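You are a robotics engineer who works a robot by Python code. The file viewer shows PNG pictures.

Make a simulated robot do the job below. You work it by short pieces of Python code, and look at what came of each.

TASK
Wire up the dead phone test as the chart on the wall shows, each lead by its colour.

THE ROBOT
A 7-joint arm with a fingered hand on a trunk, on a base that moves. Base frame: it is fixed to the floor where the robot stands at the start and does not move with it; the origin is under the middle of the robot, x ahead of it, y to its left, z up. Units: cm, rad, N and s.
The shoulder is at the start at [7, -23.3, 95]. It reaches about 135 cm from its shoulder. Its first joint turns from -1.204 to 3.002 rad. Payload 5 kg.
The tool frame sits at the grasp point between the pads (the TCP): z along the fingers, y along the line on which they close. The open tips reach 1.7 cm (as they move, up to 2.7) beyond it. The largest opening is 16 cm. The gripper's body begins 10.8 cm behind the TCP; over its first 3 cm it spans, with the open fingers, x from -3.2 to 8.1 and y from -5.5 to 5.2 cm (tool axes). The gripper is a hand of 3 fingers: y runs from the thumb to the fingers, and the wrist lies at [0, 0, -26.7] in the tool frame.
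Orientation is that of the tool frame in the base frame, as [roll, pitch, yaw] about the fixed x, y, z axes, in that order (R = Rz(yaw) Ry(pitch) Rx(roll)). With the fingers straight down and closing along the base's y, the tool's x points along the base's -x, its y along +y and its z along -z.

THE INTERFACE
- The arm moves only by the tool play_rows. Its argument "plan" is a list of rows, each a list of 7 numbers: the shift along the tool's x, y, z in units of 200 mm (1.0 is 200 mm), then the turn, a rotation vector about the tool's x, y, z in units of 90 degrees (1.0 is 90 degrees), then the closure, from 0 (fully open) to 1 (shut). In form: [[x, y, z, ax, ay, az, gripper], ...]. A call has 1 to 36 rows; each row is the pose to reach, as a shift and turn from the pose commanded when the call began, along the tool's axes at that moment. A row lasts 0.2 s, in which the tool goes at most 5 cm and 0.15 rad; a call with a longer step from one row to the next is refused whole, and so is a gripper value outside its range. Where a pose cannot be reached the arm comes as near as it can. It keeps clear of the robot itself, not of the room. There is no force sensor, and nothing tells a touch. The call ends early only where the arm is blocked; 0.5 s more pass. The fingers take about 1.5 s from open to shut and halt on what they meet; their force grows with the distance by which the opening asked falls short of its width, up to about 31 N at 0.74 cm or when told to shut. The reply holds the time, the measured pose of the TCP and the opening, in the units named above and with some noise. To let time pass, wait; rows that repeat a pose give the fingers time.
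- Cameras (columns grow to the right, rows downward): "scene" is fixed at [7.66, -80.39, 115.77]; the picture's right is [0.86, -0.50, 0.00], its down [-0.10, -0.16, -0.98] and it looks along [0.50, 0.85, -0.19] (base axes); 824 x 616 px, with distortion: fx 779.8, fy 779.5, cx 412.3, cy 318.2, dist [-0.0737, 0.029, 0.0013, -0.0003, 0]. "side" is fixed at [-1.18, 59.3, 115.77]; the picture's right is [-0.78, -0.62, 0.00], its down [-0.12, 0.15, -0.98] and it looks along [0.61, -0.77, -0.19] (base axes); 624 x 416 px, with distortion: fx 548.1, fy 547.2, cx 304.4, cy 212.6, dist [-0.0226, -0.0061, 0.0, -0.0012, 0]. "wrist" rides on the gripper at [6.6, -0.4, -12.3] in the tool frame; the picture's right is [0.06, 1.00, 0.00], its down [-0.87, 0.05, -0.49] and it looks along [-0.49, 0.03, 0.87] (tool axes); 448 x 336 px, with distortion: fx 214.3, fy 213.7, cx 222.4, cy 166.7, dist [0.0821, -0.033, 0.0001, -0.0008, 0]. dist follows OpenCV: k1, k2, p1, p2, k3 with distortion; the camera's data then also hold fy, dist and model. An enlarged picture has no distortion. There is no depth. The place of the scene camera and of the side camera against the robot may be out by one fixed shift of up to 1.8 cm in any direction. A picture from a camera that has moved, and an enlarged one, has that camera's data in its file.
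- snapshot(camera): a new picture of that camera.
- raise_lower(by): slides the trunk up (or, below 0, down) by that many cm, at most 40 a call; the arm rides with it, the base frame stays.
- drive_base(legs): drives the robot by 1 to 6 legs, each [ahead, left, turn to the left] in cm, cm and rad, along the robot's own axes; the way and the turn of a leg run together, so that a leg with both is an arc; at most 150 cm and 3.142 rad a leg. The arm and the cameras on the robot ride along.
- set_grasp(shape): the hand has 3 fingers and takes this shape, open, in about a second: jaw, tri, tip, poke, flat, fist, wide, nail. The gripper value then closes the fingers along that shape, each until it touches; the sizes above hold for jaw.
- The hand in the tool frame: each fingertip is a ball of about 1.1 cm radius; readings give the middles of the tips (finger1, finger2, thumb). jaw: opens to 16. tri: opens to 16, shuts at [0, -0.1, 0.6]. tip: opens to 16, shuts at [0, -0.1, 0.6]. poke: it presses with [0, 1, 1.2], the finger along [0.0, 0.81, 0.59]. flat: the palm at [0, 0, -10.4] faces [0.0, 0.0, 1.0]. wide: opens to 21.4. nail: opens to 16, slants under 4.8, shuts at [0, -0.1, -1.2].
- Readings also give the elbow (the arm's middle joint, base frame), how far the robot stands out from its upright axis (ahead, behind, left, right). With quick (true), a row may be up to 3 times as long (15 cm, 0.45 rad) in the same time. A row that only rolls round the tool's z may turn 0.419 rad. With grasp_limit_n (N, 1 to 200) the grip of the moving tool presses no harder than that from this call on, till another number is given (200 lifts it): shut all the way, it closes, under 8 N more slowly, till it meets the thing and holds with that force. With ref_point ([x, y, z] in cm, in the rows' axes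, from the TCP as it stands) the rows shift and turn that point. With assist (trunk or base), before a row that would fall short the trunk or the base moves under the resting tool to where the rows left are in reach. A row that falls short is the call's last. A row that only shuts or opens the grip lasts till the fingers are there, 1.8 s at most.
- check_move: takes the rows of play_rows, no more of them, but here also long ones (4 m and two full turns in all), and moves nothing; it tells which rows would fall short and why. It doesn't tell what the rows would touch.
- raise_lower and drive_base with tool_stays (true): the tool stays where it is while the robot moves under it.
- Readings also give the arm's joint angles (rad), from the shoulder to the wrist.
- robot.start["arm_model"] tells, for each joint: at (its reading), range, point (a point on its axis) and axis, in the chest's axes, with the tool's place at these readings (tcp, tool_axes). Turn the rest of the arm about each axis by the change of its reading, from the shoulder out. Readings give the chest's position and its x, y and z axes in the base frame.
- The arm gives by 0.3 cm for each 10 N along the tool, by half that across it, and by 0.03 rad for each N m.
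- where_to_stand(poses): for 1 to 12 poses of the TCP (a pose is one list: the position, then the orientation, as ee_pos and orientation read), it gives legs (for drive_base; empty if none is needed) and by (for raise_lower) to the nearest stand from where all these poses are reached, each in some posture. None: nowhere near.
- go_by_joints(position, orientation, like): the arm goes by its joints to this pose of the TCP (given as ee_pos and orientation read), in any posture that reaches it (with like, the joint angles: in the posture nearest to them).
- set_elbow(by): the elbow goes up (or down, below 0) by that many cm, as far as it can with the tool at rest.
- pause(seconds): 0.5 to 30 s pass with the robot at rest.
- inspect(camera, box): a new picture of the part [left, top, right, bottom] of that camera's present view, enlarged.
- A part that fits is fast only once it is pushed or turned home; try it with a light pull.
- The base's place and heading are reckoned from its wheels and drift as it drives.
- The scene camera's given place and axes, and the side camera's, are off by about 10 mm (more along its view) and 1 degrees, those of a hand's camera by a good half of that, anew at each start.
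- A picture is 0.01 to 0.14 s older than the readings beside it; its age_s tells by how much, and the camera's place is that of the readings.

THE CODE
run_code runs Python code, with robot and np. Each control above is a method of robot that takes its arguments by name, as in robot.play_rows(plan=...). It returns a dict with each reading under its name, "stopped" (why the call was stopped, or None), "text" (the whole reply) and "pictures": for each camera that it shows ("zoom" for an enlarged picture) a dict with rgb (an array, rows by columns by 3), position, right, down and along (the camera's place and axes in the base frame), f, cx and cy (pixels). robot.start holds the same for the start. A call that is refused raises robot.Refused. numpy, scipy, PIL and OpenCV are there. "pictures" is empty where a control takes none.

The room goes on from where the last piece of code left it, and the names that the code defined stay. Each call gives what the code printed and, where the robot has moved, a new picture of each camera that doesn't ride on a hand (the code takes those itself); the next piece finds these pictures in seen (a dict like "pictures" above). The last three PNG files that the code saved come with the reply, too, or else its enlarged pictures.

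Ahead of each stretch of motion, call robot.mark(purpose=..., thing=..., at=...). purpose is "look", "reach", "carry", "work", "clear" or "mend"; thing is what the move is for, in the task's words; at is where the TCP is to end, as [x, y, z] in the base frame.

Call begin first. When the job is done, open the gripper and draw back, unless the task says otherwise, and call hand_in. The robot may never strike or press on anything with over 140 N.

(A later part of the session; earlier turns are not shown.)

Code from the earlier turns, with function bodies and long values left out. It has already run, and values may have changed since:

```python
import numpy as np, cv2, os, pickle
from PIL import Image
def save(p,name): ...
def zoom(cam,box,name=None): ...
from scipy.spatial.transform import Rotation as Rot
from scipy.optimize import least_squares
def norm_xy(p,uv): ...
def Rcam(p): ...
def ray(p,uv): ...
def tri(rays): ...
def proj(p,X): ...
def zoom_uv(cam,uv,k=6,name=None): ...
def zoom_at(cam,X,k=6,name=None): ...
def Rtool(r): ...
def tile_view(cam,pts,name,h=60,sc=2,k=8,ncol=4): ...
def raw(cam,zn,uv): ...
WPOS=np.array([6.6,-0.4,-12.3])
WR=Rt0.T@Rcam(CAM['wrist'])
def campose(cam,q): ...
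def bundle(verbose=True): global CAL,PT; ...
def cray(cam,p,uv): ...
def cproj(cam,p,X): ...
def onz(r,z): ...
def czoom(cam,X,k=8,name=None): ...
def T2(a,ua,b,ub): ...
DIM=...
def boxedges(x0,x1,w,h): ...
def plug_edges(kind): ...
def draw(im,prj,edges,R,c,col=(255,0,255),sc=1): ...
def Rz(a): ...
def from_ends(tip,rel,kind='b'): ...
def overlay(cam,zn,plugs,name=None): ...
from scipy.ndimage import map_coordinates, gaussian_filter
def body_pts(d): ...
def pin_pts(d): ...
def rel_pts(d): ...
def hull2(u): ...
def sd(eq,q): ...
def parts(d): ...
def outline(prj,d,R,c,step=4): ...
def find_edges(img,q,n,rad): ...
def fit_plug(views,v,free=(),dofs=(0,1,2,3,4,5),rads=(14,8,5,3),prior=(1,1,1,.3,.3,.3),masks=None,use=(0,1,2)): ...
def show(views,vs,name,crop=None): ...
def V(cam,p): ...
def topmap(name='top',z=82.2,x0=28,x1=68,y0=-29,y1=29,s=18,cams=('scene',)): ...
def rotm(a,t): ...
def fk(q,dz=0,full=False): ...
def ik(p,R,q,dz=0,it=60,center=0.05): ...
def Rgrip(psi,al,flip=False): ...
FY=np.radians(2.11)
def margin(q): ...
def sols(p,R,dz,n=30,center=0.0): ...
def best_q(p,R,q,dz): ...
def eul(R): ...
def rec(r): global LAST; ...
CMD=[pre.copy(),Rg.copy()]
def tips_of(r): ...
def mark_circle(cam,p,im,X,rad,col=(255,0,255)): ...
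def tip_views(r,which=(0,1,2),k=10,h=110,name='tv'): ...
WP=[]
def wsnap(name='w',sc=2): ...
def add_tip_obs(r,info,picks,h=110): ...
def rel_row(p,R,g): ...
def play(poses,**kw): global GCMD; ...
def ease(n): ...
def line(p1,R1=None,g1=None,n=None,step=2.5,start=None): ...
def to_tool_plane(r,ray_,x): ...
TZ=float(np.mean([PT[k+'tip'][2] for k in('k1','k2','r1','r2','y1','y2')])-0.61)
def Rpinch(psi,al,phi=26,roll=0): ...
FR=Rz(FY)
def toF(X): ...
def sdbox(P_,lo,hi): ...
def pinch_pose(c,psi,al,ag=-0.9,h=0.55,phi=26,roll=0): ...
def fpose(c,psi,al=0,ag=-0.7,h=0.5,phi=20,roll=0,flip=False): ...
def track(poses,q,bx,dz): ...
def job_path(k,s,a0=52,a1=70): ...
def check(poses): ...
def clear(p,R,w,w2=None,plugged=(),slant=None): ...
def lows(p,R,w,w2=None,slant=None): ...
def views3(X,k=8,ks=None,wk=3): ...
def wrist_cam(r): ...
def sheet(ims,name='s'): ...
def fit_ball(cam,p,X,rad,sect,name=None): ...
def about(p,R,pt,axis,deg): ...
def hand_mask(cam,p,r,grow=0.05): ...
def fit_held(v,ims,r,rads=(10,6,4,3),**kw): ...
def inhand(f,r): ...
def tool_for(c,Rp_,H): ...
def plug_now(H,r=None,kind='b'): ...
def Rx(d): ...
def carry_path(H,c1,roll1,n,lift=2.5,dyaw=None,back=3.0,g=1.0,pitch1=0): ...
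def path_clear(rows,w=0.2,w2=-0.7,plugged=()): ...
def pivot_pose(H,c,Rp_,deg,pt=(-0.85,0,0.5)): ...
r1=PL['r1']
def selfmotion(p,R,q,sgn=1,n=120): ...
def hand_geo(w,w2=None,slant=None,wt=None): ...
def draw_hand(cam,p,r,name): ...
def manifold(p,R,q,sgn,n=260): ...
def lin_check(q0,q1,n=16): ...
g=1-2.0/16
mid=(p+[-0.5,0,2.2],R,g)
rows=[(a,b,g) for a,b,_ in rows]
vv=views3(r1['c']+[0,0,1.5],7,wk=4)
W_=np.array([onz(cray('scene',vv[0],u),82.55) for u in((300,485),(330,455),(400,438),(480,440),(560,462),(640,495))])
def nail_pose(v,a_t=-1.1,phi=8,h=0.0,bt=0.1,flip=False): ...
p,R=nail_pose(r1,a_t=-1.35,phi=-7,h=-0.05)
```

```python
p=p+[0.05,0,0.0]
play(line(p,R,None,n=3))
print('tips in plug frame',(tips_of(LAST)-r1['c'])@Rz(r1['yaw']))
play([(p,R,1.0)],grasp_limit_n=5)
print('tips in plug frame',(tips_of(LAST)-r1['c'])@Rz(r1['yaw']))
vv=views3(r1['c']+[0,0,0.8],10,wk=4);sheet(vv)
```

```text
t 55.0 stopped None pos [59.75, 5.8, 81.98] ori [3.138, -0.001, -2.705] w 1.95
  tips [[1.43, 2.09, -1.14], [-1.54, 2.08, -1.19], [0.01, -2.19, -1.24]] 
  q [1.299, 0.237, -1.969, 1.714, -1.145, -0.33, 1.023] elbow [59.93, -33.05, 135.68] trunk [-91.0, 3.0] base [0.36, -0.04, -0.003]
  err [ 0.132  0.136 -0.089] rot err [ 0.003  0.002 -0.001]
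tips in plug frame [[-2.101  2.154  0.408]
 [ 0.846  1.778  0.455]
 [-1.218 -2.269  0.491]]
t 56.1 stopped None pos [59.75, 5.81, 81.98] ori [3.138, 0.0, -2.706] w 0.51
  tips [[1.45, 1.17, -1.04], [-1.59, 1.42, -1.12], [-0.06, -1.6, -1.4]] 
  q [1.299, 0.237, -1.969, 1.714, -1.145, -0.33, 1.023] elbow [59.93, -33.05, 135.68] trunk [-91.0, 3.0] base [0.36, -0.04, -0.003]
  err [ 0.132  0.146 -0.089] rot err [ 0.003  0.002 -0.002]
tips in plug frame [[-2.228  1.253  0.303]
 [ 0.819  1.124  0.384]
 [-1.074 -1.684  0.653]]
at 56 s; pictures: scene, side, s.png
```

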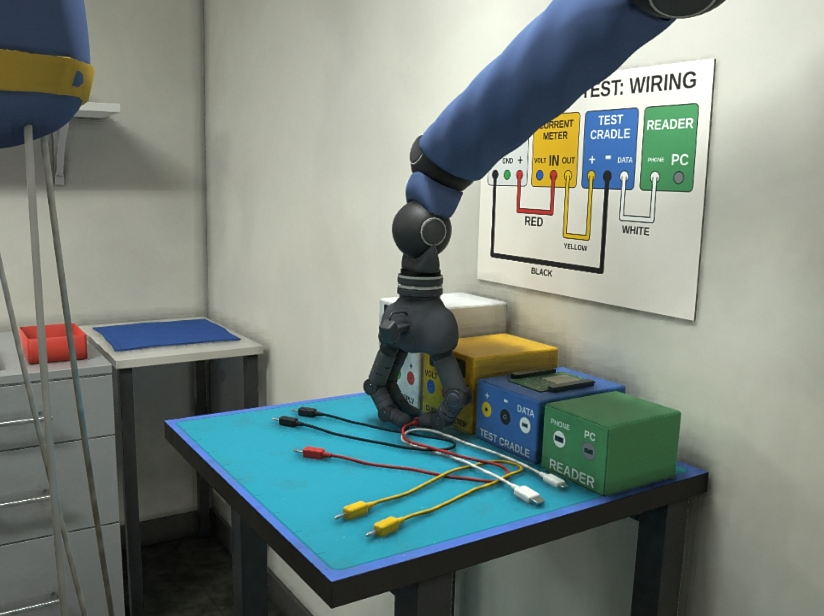

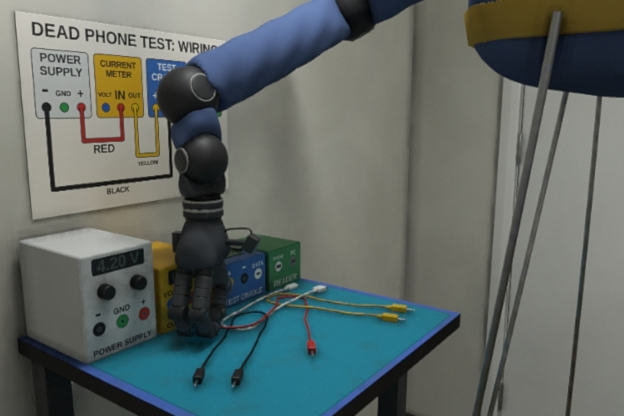

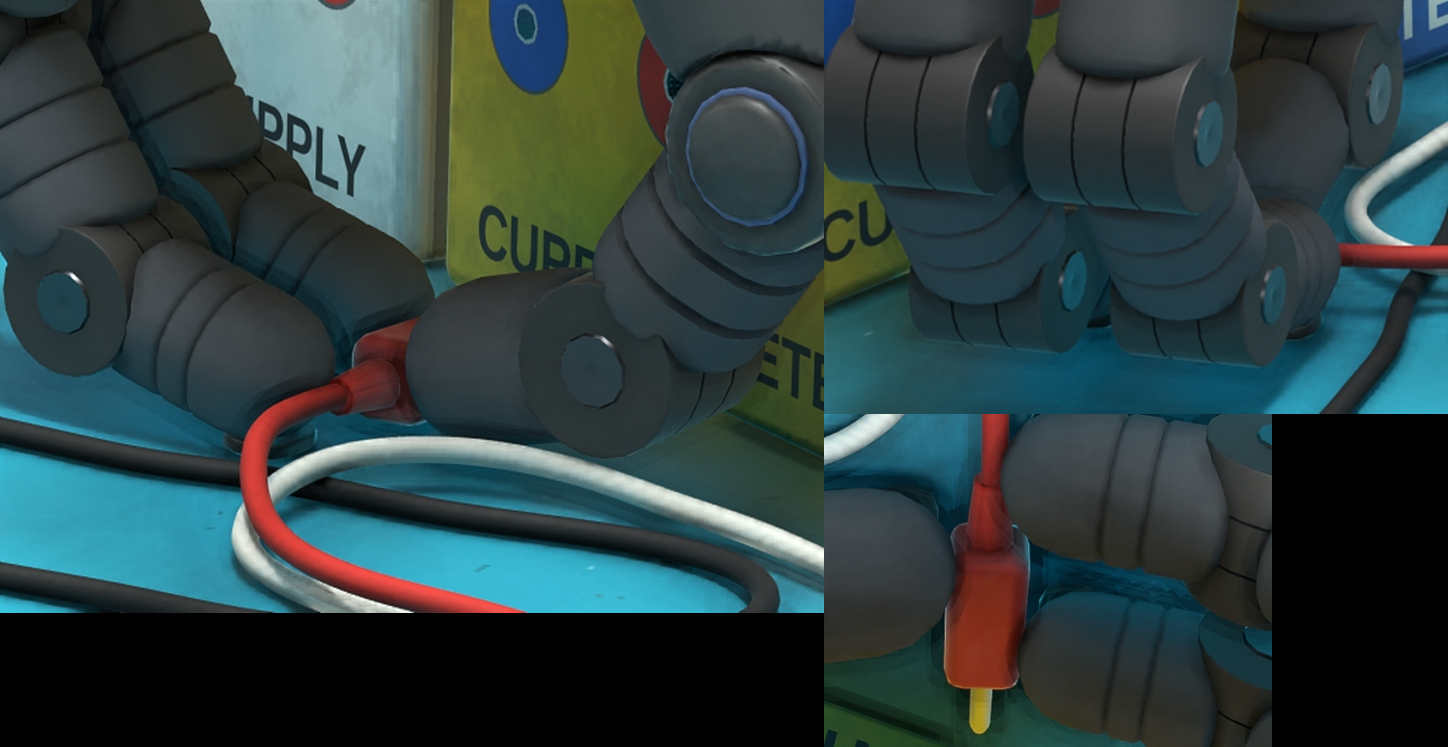

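```python
robot.mark(purpose='carry',thing='red lead, first plug to the meter IN socket',at=[float(v) for v in PT['mi']+[-2.5,0,-0.7]])
p0=CMD[0].copy();R0=CMD[1].copy();R1_=Rgrip(FY+np.radians(2),0)
p1=PT['mi']+FR@np.array([-2.69-0.9-0.9,0,-0.6])
mid=(p0+[-0.15,0,1.6],R0,1.0)
rows=line(*mid,n=3)+line(p1,R1_,1.0,n=6,start=mid);print(path_clear(rows,0.7,0.7))
play(rows)
vv=views3(CMD[0]+FR@np.array([1.8,0,0.6]),10,wk=4);sheet(vv)
```

```text
({'table': (0.38, 'f1nail'), 'meter': (0.16, 'tdrum'), 'cradle': (1.08, 'tdrum'), 'knob2': (1.38, 'f2drum')}, np.float64(0.6547101684439706), np.float64(0.07456523997481398))
t 58.2 stopped None pos [59.63, 4.95, 85.91] ori [3.136, -0.002, -3.069] w 0.52
  tips [[1.45, 1.17, -1.04], [-1.59, 1.42, -1.12], [0.04, -1.63, -1.28]] 
  q [1.307, 0.271, -1.899, 1.775, -1.227, -0.332, 1.417] elbow [59.96, -34.9, 136.57] trunk [-91.0, 3.0] base [0.36, -0.04, -0.003]
  err [ 0.157 -0.022 -0.015] rot err [0.005 0.002 0.001]
at 58 s; pictures: scene, side, s.png
```

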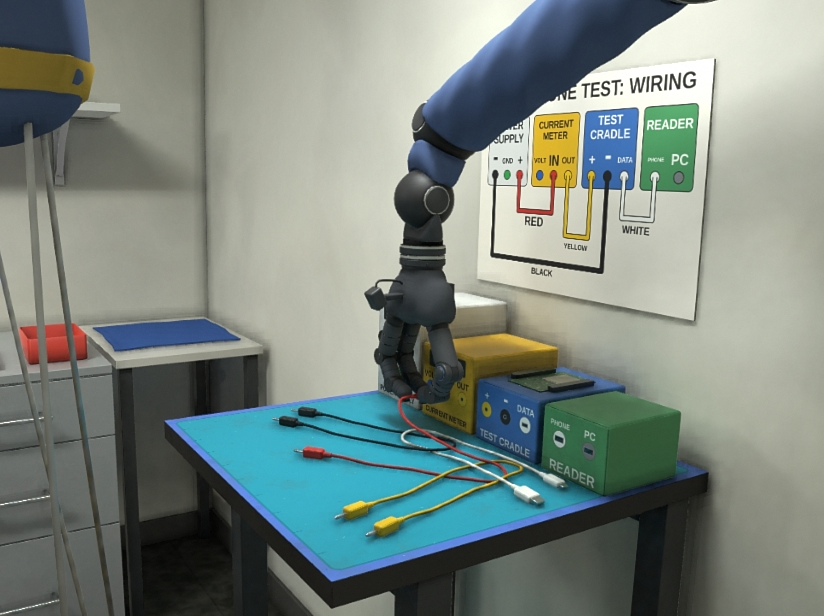

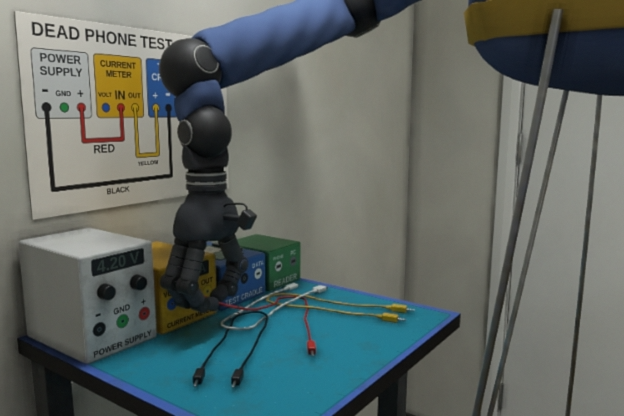

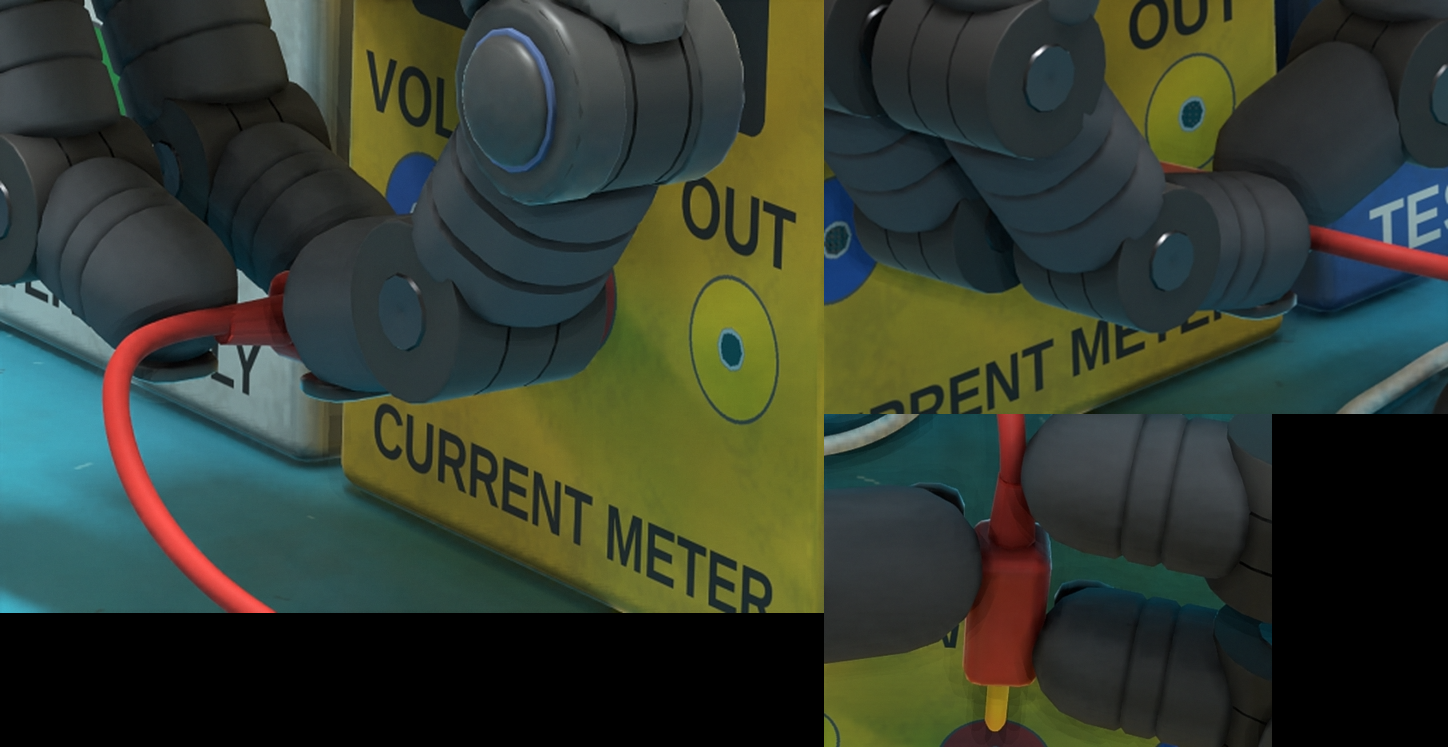

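```python
VV_pre=vv;R_pre=LAST
p=wsnap('w',2)
w=zoom_uv('wrist',proj(wrist_cam(LAST),PT['mi']+[-1.5,0,0])[0],2.2);Image.fromarray(w['rgb']).resize((896,672),Image.LANCZOS).save('wz.png');WZ1=w
print(len(WP))
```

```text
4
at 58 s; pictures: w.png, wz.png
```

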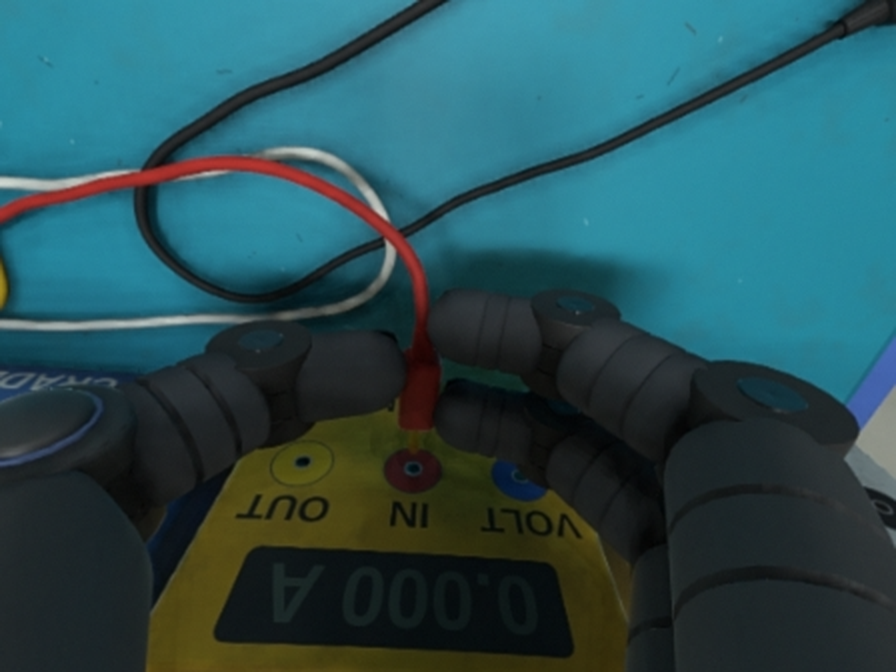

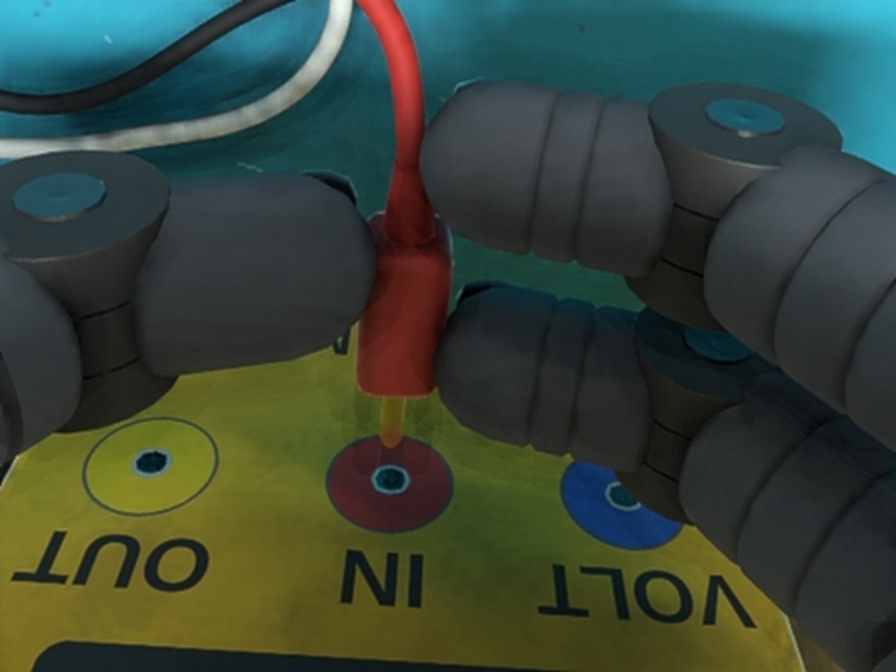

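```python
def h2(uv): return (np.array(uv,float)+0.5)/2-0.5
WO=[] # (reading, [(X, nxy, sigma)])
def wobs(p,r,pts,sig,half=True): WO.append((r,[(np.array(X),norm_xy(p,h2(uv) if half else uv)[0],sig) for X,uv in pts]))
wobs(WP[0][0],WP[0][1],[(PT['r1tip'],(439,136)),(PT['r2tip'],(543,123)),(PT['k1tip'],(326,254)),(PT['k2tip'],(391,253))],0.003)
wobs(WP[1][0],WP[1][1],[(PT['r1tip'],(430,265)),(PT['r2tip'],(559,256)),(PT['k2tip'],(378,360))],0.003)
wobs(WP[2][0],WP[2][1],[(PT['s-'],(858,38)),(PT['sg'],(751,109)),(PT['s+'],(652,177)),(PT['mv'],(530,259))],0.002)
wobs(WZ1,R_pre,[(PT['mo'],(152,462)),(PT['mi'],(391,479)),(PT['mv'],(623,495))],0.001)
HUB=[(3,cray('scene',VV_pre[0],(402,312)),norm_xy(WZ1,h2((59,195)))[0]),(3,cray('side',VV_pre[1],(347,261)),norm_xy(WZ1,h2((745,117)))[0])]
def wpose(r,m,d=np.zeros(6)):
    R=Rot.from_rotvec(d[3:]).as_matrix()@Rtool(r);p=np.array(r['ee_pos'])+d[:3]
    return R@WR@Rot.from_rotvec(m[3:6]).as_matrix(),p+R@(WPOS+m[:3]),1+m[6]
def wcal():
    global WM,WD
    n=len(WO)
    def res(x):
        m=x[:7];out=list(m[:3]/0.45)+list(m[3:6]/0.008)+[m[6]/0.005]
        for i,(r,obs) in enumerate(WO):
            d=x[7+6*i:13+6*i];Rc,pc,fs=wpose(r,m,d);out+=list(d[:3]/0.06)+list(d[3:]/0.002)
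            for X,nn,s in obs:
                v=(X-pc)@Rc;out+=list((v[:2]/v[2]*fs-nn)/s)
        for i,(o,dd),nn in HUB:
            Rc,pc,fs=wpose(WO[i][0],m,x[7+6*i:13+6*i]);e=Rc@np.r_[nn/fs,1];c=np.cross(e,dd);out.append((pc-o)@c/np.linalg.norm(c)/0.03)
        return np.array(out)
    s=least_squares(res,np.zeros(7+6*n));WM=s.x[:7];WD=s.x[7:].reshape(-1,6)
    print('mount',WM,'sd',np.sqrt(np.diag(np.linalg.inv(s.jac.T@s.jac)))[:7],'cost',s.cost);print(WD);print(np.round(s.fun,1))
wcal()
```

```text
mount [ 0.365  0.585  1.023 -0.002  0.002 -0.002  0.003] sd [0.076 0.069 0.085 0.003 0.003 0.002 0.005] cost 17.17178768086862
[[-0.019  0.018  0.014  0.     0.     0.   ]
 [-0.04  -0.071 -0.03  -0.     0.     0.   ]
 [ 0.01  -0.168  0.053  0.    -0.    -0.   ]
 [-0.121  0.026 -0.059 -0.001  0.    -0.   ]]
[ 0.8  1.3  2.3 -0.3  0.3 -0.2  0.6 -0.3  0.3  0.2  0.2  0.1  0.2 -0.4  0.3 -0.  -0.   0.4  0.2  0.3  0.1 -0.7 -1.2 -0.5 -0.1  0.   0.2  0.5  0.1  0.6 -0.9
 -0.   0.2  0.2 -2.8  0.9  0.2 -0.1 -0.2  0.4 -0.6  0.   1.  -0.4  0.1 -1.1  0.8 -2.   0.4 -1.  -0.4  0.1 -0.  -0.5  0.8 -0.2 -0.5  0.5 -0.8  1.   1. ]
at 58 s; pictures: none, as the robot has not moved
```

```python
def set_wrist(r,d=np.zeros(6)): CAL['wrist']=wpose(r,WM,d)
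set_wrist(R_pre,WD[3])
def hand_mask(cam,p,r,grow=0.08):
    ft=np.array(r['fingertips']);G,lab=hand_geo(2*(ft[0,1]-1.1),2*(ft[1,1]-1.1),wt=2*(-ft[2,1]-1.2))
    keep=np.array([l not in('cam','wrist','palm') for l in lab]);G=G[keep]
    X=G[:,:3]@Rtool(r).T+np.array(r['ee_pos']);v=(X-CAL[cam][1])@CAL[cam][0];ok=v[:,2]>4;X=X[ok];G=G[ok]
    u=cproj(cam,p,X);d=v[ok,2];rad=(np.maximum(G[:,3],0.25)+grow)*p['f']/d;dist=np.linalg.norm(X-CAL[cam][1],axis=1)
    def m(q,dmax=1e9):
        s=dist<dmax
        return (np.linalg.norm(q[:,None]-u[None,s],axis=2)>rad[None,s]).all(1)
    return m
def up2(p):
    q=dict(p);q['rgb']=cv2.resize(p['rgb'],None,fx=2,fy=2,interpolation=cv2.INTER_CUBIC);q['f']=p['f']*2;q['cx']=p['cx']*2+0.5;q['cy']=p['cy']*2+0.5;return q
def fit_held(v,ims,r,cams=('scene','side','wrist'),rads=(10,6,4,3),**kw):
    views=[V(c,p) for c,p in zip(cams,ims)];ms=[]
    for cam,p in zip(cams,ims):
        m=hand_mask(cam,p,r);dm=np.linalg.norm(v['c']-CAL[cam][1])+1.5
        ms.append(lambda q,m=m,dm=dm:m(q,dm))
    return fit_plug(views,v,rads=rads,masks=ms,**kw),views
wz=up2(czoom('wrist',CMD[0]+FR@np.array([1.2,0,0.6]),3.2))
rel,e=tri([cray('scene',VV_pre[0],(231,324)),cray('wrist',WZ1,h2((408,172)))]);print('rel',toF(rel),e)
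o,d=cray('wrist',WZ1,h2((391,446)))
b_=d@(o-rel);t=-b_+np.sqrt(b_*b_-((o-rel)@(o-rel)-5.01**2));tip=o+d*t;print('tip',toF(tip))
v0=from_ends(tip,rel);print(np.degrees(Rot.from_matrix(FR.T@v0['R']).as_euler('xyz')))
f,views=fit_held(v0,[VV_pre[0],VV_pre[1],wz],LAST)
def report(f,k):
    d=DIM[f['kind']];tp=f['c']+f['R'][:,0]*(d['L']/2+d['pl'])
    print('tip rel socket',(tp-PT[k])@FR,'rpy',np.degrees(Rot.from_matrix(FR.T@f['R']).as_euler('xyz')),'med',f.get('med'),f.get('n'));return tp
report(f,'mi');show([views[0],views[2]],[f],'o1');print('tips in plug frame',(tips_of(LAST)-f['c'])@f['R'])
```

```text
rel [-5.654 -0.118  0.229] [0.029789738750521263, 0.029789738750513422]
tip [-0.652 -0.04  -0.041]
[-0.     3.093  0.885]
tip rel socket [-0.788 -0.062 -0.03 ] rpy [-3.151  2.491  0.035] med 0.4588481844430419 160
tips in plug frame [[-2.359  1.134  0.308]
 [ 0.665  1.478  0.534]
 [-0.862 -1.628  0.443]]
at 58 s; pictures: o1.png
```

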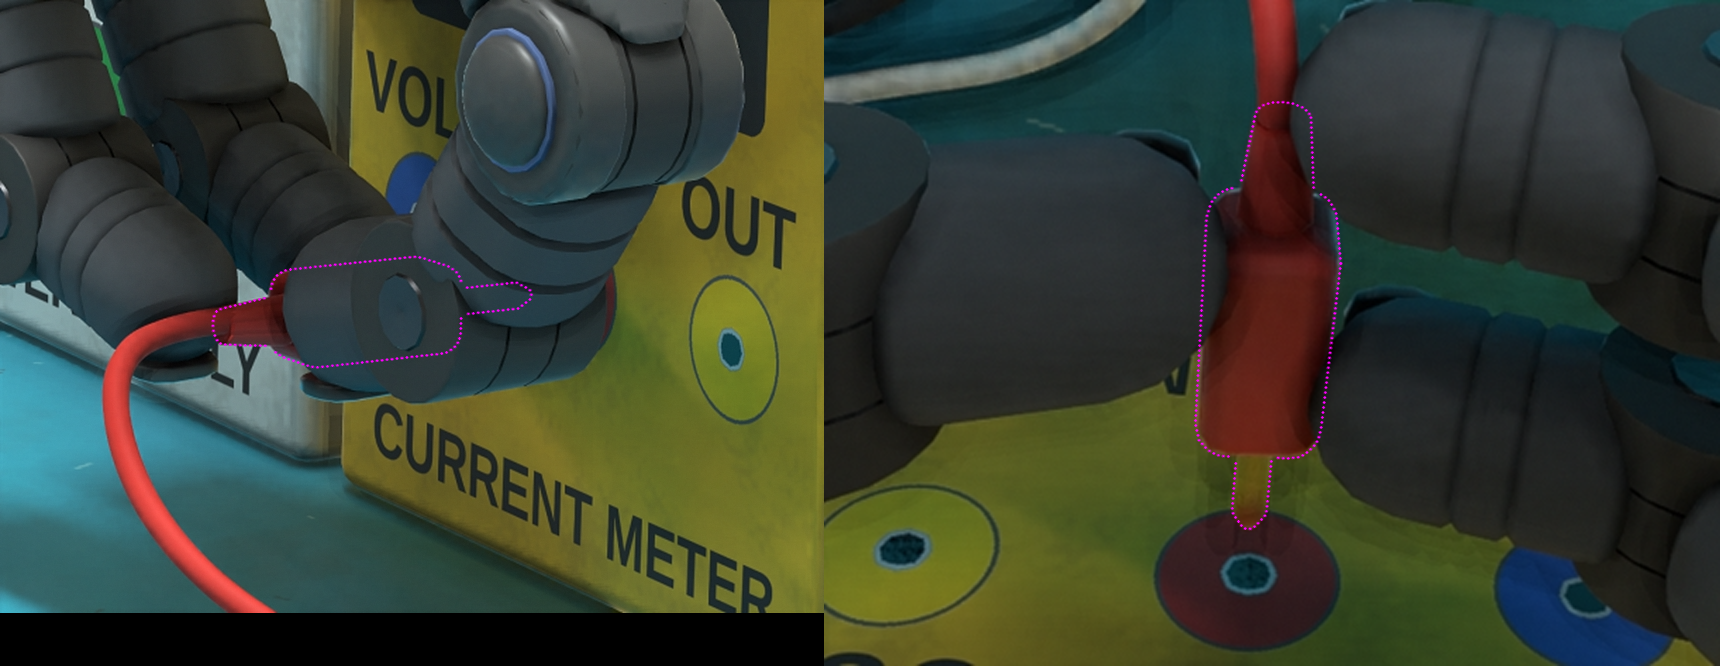

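```python
def tip_of(f): d=DIM[f['kind']];return f['c']+f['R'][:,0]*(d['L']/2+d['pl'])
def aim(f,k,gap,rpy=(None,0,0),dy=0,dz=0):
    """command that puts the held plug's tip `gap` in front of socket k (negative = inside)"""
    e=np.degrees(Rot.from_matrix(FR.T@f['R']).as_euler('xyz'));t=[e[i] if rpy[i] is None else rpy[i] for i in range(3)]
    Q=FR@Rot.from_euler('xyz',np.radians(t)).as_matrix()@f['R'].T;tp=tip_of(f);goal=PT[k]+FR@np.array([-gap,dy,dz])
    return goal+Q@(CMD[0]-tp),Q@CMD[1]
def wrist_fix(socks,picks=None,k=2.0,X=None):
    """re-anchor the wrist camera on visible socket holes"""
    set_wrist(LAST);obs=[]
    for s in socks:
        p=czoom('wrist',PT[s],6);u0=cproj('wrist',p,PT[s])[0];u=find_disc(p,s,'wrist')
        if u is not None: obs.append((PT[s],norm_xy(p,u)[0]));print(' ',s,'shift px',np.round(u-u0,1))
    def res(d):
        Rc,pc,fs=wpose(LAST,WM,d);out=list(d[:3]/0.08)+list(d[3:]/0.002)
        for X,nn in obs: v=(X-pc)@Rc;out+=list((v[:2]/v[2]*fs-nn)/0.0007)
        return out
    s=least_squares(res,np.zeros(6));set_wrist(LAST,s.x);print('  wrist fix',s.x,round(s.cost,2));return s.x
DISC_R=1.05
def find_disc(p,s,cam,excl=None):
    """centre of socket s (its hole) from the rim of the coloured disc"""
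    img=gaussian_filter(np.sqrt(p['rgb'].astype(float))*16,(0.8,0.8,0));a=np.linspace(0,2*np.pi,90,endpoint=False);m=hand_mask(cam,p,LAST,0.15)
    C=PT[s]+FR@np.array([0.04,0,0]);x=np.array([0,0,DISC_R])
    ring=lambda x:C+(np.c_[0*a,x[0]+x[2]*np.cos(a),x[1]+x[2]*np.sin(a)])@FR.T
    for rad in(16,7,4):
        q=cproj(cam,p,ring(x));c=q.mean(0);n=(q-c)/np.linalg.norm(q-c,axis=1)[:,None];e,g=find_edges(img,q,n,rad)
        ok=m(q)&(g>3)&(q[:,0]>3)&(q[:,1]>3)&(q[:,0]<img.shape[1]-4)&(q[:,1]<img.shape[0]-4)
        if ok.sum()<30: return None
        E=[]
        for u in e[ok]:
            o,d=cray(cam,p,u);o=(o-C)@FR;d=d@FR;E.append((o-d*o[0]/d[0])[1:])
        E=np.array(E);x=least_squares(lambda x:np.r_[np.hypot(*(E-x[:2]).T)-x[2],(x[2]-DISC_R)*2],x,loss='cauchy',f_scale=0.015).x
    find_disc.last=x
    return cproj(cam,p,PT[s]+FR@np.array([0,x[0],x[1]]))[0]
for s in('mo','mi'):
    p=czoom('wrist',PT[s],6);print(s,find_disc(p,s,'wrist'),cproj('wrist',p,PT[s]),find_disc.last)
for s in('mo','c+'):
    p=czoom('scene',PT[s],8);print(s,find_disc(p,s,'scene'),cproj('scene',p,PT[s]),find_disc.last)
H=inhand(f,LAST);F_last=f
robot.mark(purpose='work',thing='red lead, first plug into the meter IN socket',at=[float(v) for v in CMD[0]+FR@np.array([1.7,0,0])])
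p,R=aim(f,'mi',0.15,(None,0,1))
play(line(p,R,1.0,n=4))
```

```text
mo [218.165 158.518] [[220.725 165.884]] [-0.058 -0.107  0.981]
mi [223.252 162.597] [[223.992 168.014]] [-0.013 -0.08   1.01 ]
mo [414.145 304.886] [[414.197 303.8  ]] [ 0.    -0.019  0.949]
c+ [408.721 304.441] [[408.86  304.354]] [ 0.003 -0.002  0.968]
t 59.4 stopped None pos [60.08, 5.18, 85.78] ori [3.141, 0.042, -3.056] w 0.52
  tips [[1.45, 1.17, -1.04], [-1.59, 1.42, -1.12], [0.04, -1.63, -1.28]] 
  q [1.309, 0.269, -1.908, 1.784, -1.216, -0.38, 1.41] elbow [59.88, -35.15, 136.63] trunk [-91.0, 3.0] base [0.36, -0.04, -0.003]
  err [-0.058  0.184 -0.015] rot err [ 0.002  0.002 -0.003]
at 59 s; pictures: scene, side, 195_zoom.png, 196_zoom.png, 197_zoom.png
```

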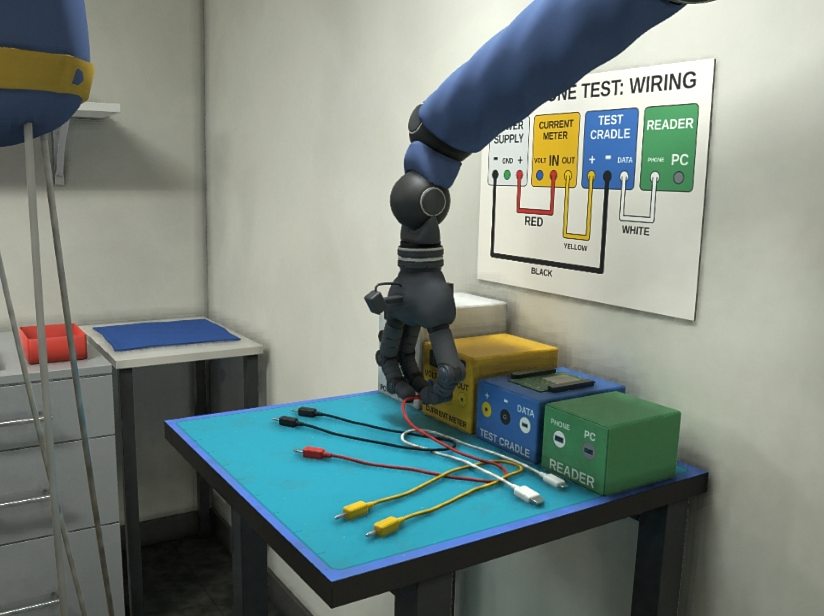

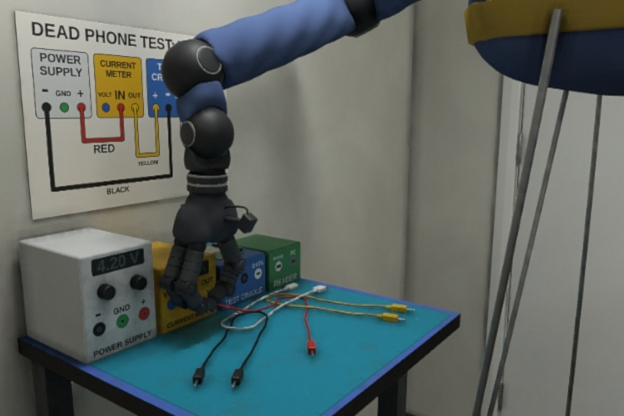

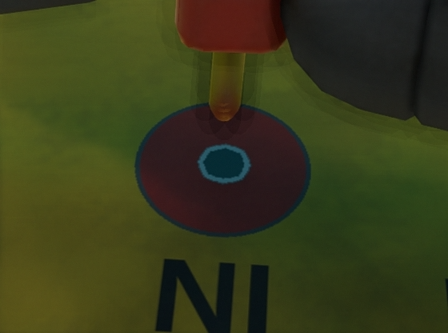

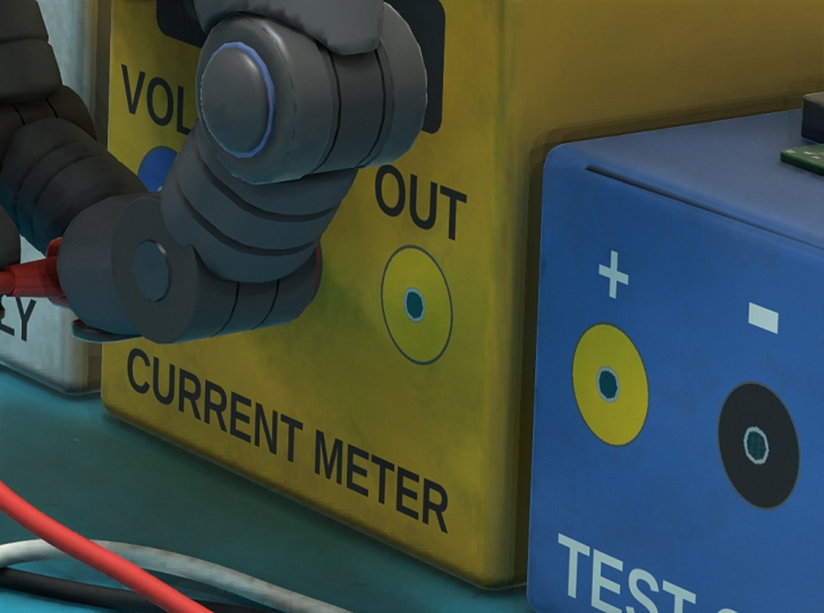

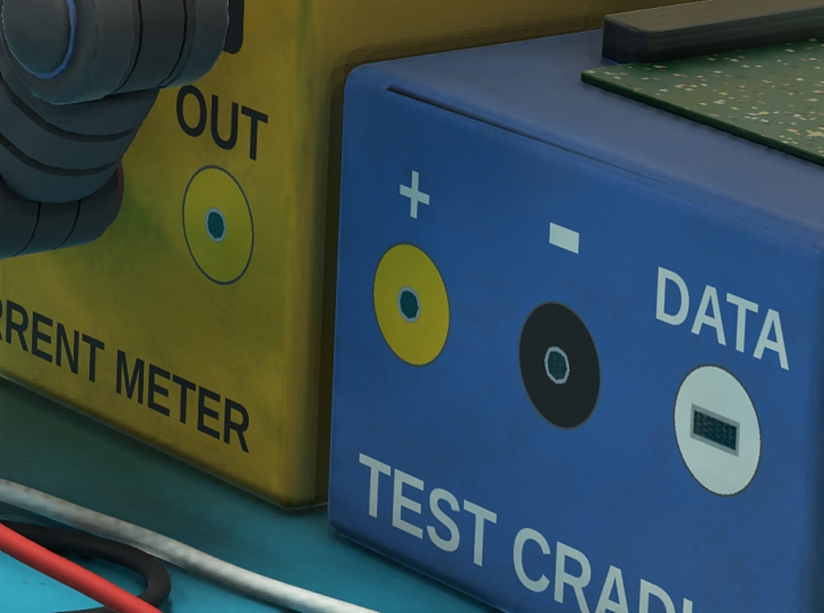

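```python
DISC_R=1.0
def anchor(pics):
    """pics: list of (zoom picture, [sockets])"""
    set_wrist(LAST);d0=np.zeros(6)
    for it in range(2):
        obs=[]
        for p,ss in pics:
            for s in ss:
                u=find_disc(p,s,'wrist')
                if u is not None: obs.append((PT[s],norm_xy(p,u)[0]))
        def res(d):
            Rc,pc,fs=wpose(LAST,WM,d);out=list(d[:3]/0.08)+list(d[3:]/0.002)
            for X,nn in obs: v=(X-pc)@Rc;out+=list((v[:2]/v[2]*fs-nn)/0.0006)
            return out
        s=least_squares(res,d0);d0=s.x;set_wrist(LAST,d0)
    print('  wrist anchored on',len(obs),'by',d0,'cost',round(s.cost,2));return d0
def look_held(H,k,others=(),kind='b',name='o1',zk=3.2,**kw):
    set_wrist(LAST);v=plug_now(H,kind=kind)
    wz=up2(czoom('wrist',v['c']+v['R'][:,0]*0.6,zk));pics=[(wz,[k])]
    for s in others: pics.append((up2(czoom('wrist',PT[s],zk)),[s]))
    d=anchor(pics);v['c']=v['c']+d[:3]
    a=czoom('scene',v['c'],10);b=czoom('side',v['c'],10)
    f,views=fit_held(v,[a,b,wz],LAST,**kw);report(f,k);print('  moved from prediction',(f['c']-v['c'])@FR,np.degrees(Rot.from_matrix(v['R'].T@f['R']).as_rotvec()))
    ims=[]
    for prj,im in views:
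        im=im.copy()
        for q,n in outline(prj,DIM[kind],f['R'],f['c'],7):
            for u in q: cv2.circle(im,tuple(np.round(u*16).astype(int)),12,(255,0,255),-1,cv2.LINE_AA,4)
        cv2.circle(im,tuple(np.round(prj(PT[k])[0]*16).astype(int)),24,(0,255,0),-1,cv2.LINE_AA,4);ims.append(im)
    ims[2]=np.clip(255*(ims[2]/255.)**0.7,0,255).astype(np.uint8)
    left=np.vstack([cv2.resize(ims[0],(560,417),interpolation=cv2.INTER_AREA),cv2.resize(ims[1],(560,372),interpolation=cv2.INTER_AREA)])
    Image.fromarray(np.hstack([left,np.pad(ims[2],((0,left.shape[0]-ims[2].shape[0]),(0,0),(0,0)))])).save(name+'.png')
    look_held.pics=(a,b,wz);look_held.d=d
    return f
f=look_held(H,'mi',['mo'])
```

```text
wrist anchored on 2 by [ 0.009 -0.119 -0.039 -0.001  0.     0.001] cost 2.09
tip rel socket [-0.22   0.051 -0.111] rpy [-3.196  1.843  0.885] med 0.46200792467175233 180
  moved from prediction [ 0.136 -0.034  0.02 ] [0.151 1.871 0.223]
at 59 s; pictures: o1.png
```

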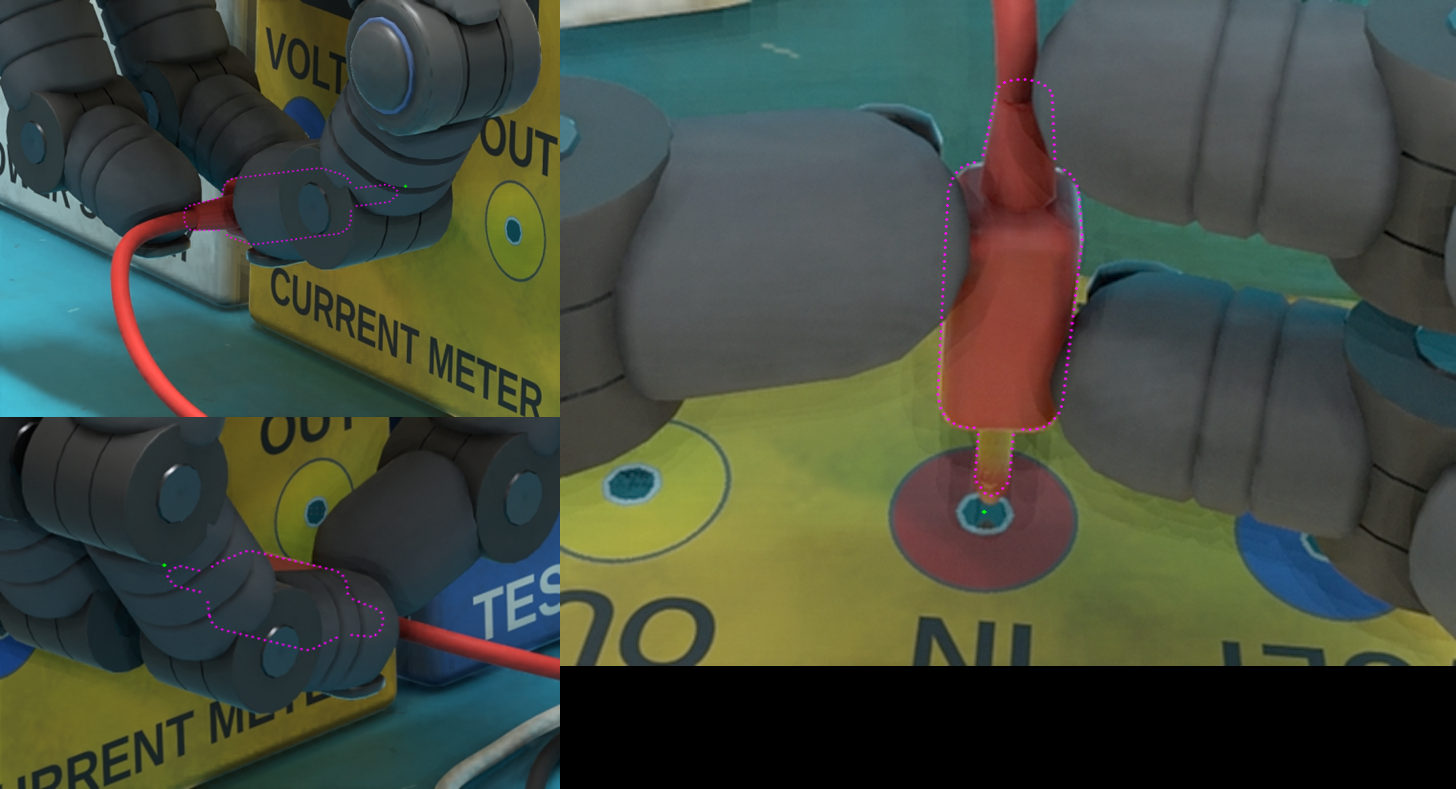

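```python
H=inhand(f,LAST)
p0=CMD[0]+FR@np.array([0.05,-0.05,0.08]);p1=p0+FR@np.array([0.17+0.5,0,0])
print(clear(p1,CMD[1],0.4,0.65))
play([(p0,CMD[1],1.0)]+line(p1,None,1.0,n=4,start=(p0,CMD[1],1.0)))
f=look_held(H,'mi',['mo'])
```

```text
{'supply': (0.86, 'f2drum'), 'meter': (0.53, 'f2drum'), 'knob2': (1.2, 'f2drum')}
t 60.7 stopped None pos [60.79, 5.01, 85.79] ori [3.14, 0.042, -3.054] w 0.51
  tips [[1.45, 1.17, -1.04], [-1.59, 1.42, -1.12], [0.04, -1.63, -1.28]] 
  q [1.311, 0.271, -1.906, 1.773, -1.215, -0.372, 1.398] elbow [59.71, -34.91, 136.63] trunk [-91.0, 3.0] base [0.36, -0.04, -0.003]
  err [-0.07   0.037 -0.085] rot err [ 0.003  0.002 -0.001]
  wrist anchored on 1 by [ 0.02  -0.062  0.017  0.    -0.    -0.   ] cost 0.36
tip rel socket [ 0.496 -0.064 -0.27 ] rpy [-7.845  5.717  1.596] med 0.7457125089394907 151
  moved from prediction [ 0.007  0.109 -0.004] [-4.744  3.799  0.959]
at 61 s; pictures: scene, side, o1.png
```

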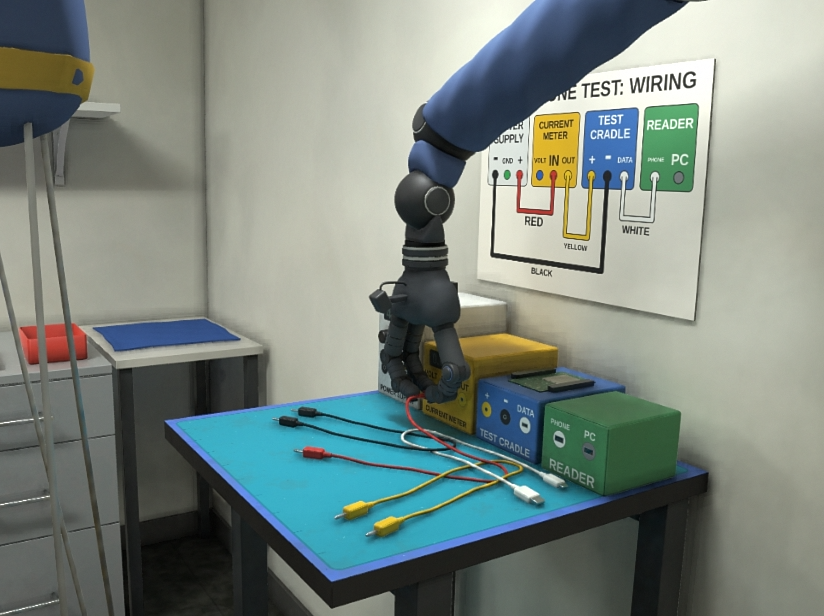

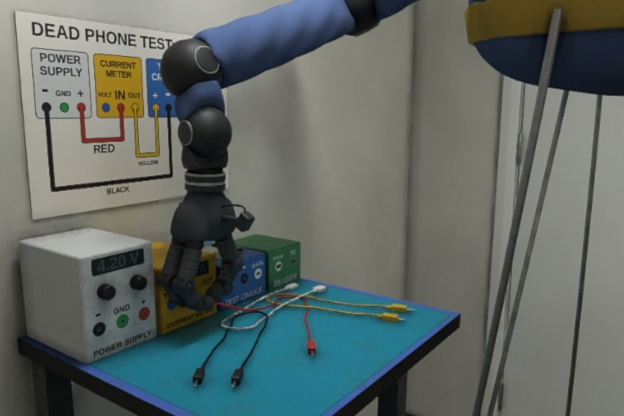

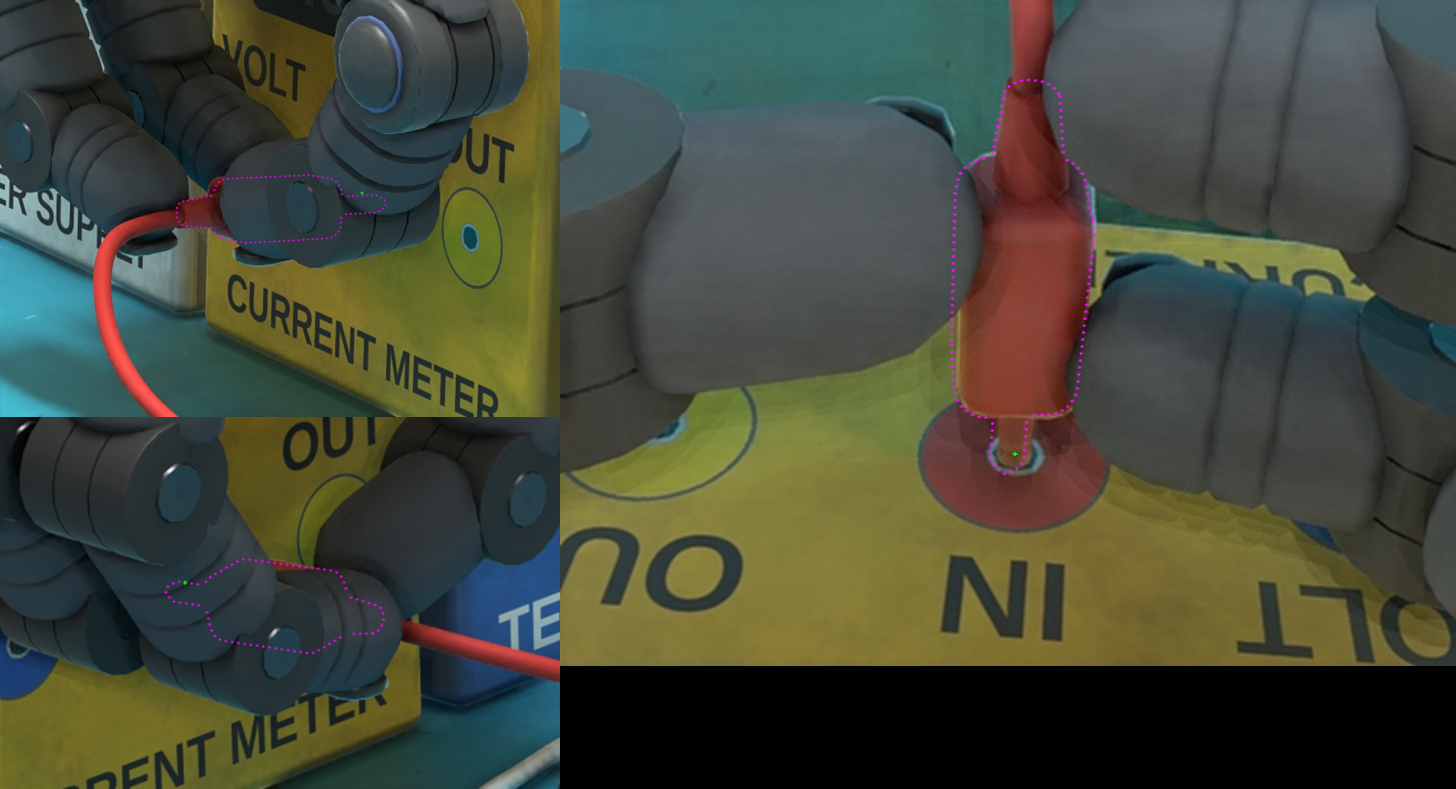

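```python
p1=CMD[0]+FR@np.array([0.48,0,0.03]);print(clear(p1,CMD[1],0.4,0.65))
play(line(p1,None,1.0,n=3))
def look_in(H,k,others=(),kind='b',name='o1',gam=0.7):
    """plug in its socket: fit only depth and small tilts, from the body's outline"""
    set_wrist(LAST);v=plug_now(H,kind=kind) if not isinstance(H,dict) else dict(H);d_=DIM[kind]
    wz=up2(czoom('wrist',PT[k]+FR@np.array([-1.6,0,0]),3.6));pics=[(wz,[k])]
    for s in others: pics.append((up2(czoom('wrist',PT[s],3.2)),[s]))
    d=anchor(pics)
    gap0=-((v['c']-PT[k])@FR)[0]-d_['L']/2;e=Rot.from_matrix(FR.T@v['R']).as_euler('xyz');R=FR@Rot.from_euler('xyz',[e[0],0,0]).as_matrix()
    v=dict(c=PT[k]+FR@np.array([-gap0-d_['L']/2,0,0]),R=R,kind=kind)
    a=czoom('scene',v['c'],10);b=czoom('side',v['c'],10)
    f,views=fit_held(v,[a,b,wz],LAST,use=(0,2),prior=(0.5,0.03,0.03,0.05,0.012,0.012),rads=(14,8,5,3))
    print('  predicted gap %.2f, seen gap between body and face %.2f'%(gap0,-((f['c']-PT[k])@FR)[0]-d_['L']/2),'centre',(f['c']-PT[k])@FR,'rpy',np.degrees(Rot.from_matrix(FR.T@f['R']).as_euler('xyz')),round(f['med'],2))
    ims=[]
    for prj,im in views:
        im=im.copy()
        for q,n in outline(prj,d_,f['R'],f['c'],9)[::2]:
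            for u in q: cv2.circle(im,tuple(np.round(u*16).astype(int)),12,(255,0,255),-1,cv2.LINE_AA,4)
        ims.append(im)
    ims[2]=np.clip(255*(ims[2]/255.)**gam,0,255).astype(np.uint8)
    left=np.vstack([cv2.resize(ims[0],(560,417),interpolation=cv2.INTER_AREA),cv2.resize(ims[1],(560,372),interpolation=cv2.INTER_AREA)])
    Image.fromarray(np.hstack([left,np.pad(ims[2],((0,left.shape[0]-ims[2].shape[0]),(0,0),(0,0)))])).save(name+'.png')
    return f
f=look_in(H,'mi',['mo'])
```

```text
{'supply': (0.38, 'f2drum'), 'meter': (0.05, 'f2drum'), 'cradle': (1.06, 'tdrum'), 'knob2': (1.19, 'f2drum')}
t 61.5 stopped None pos [61.15, 5.02, 85.81] ori [3.141, 0.042, -3.054] w 0.51
  tips [[1.45, 1.17, -1.04], [-1.59, 1.42, -1.12], [0.04, -1.63, -1.28]] 
  q [1.311, 0.271, -1.904, 1.763, -1.213, -0.368, 1.388] elbow [59.71, -34.91, 136.63] trunk [-91.0, 3.0] base [0.36, -0.04, -0.003]
  err [-0.189  0.029 -0.095] rot err [ 0.002  0.002 -0.001]
  wrist anchored on 1 by [ 0.014 -0.075  0.009  0.    -0.    -0.   ] cost 0.46
  predicted gap 0.54, seen gap between body and face 0.58 centre [-1.885 -0.036  0.018] rpy [-5.706  0.334 -1.966] 0.66
at 61 s; pictures: scene, side, o1.png
```

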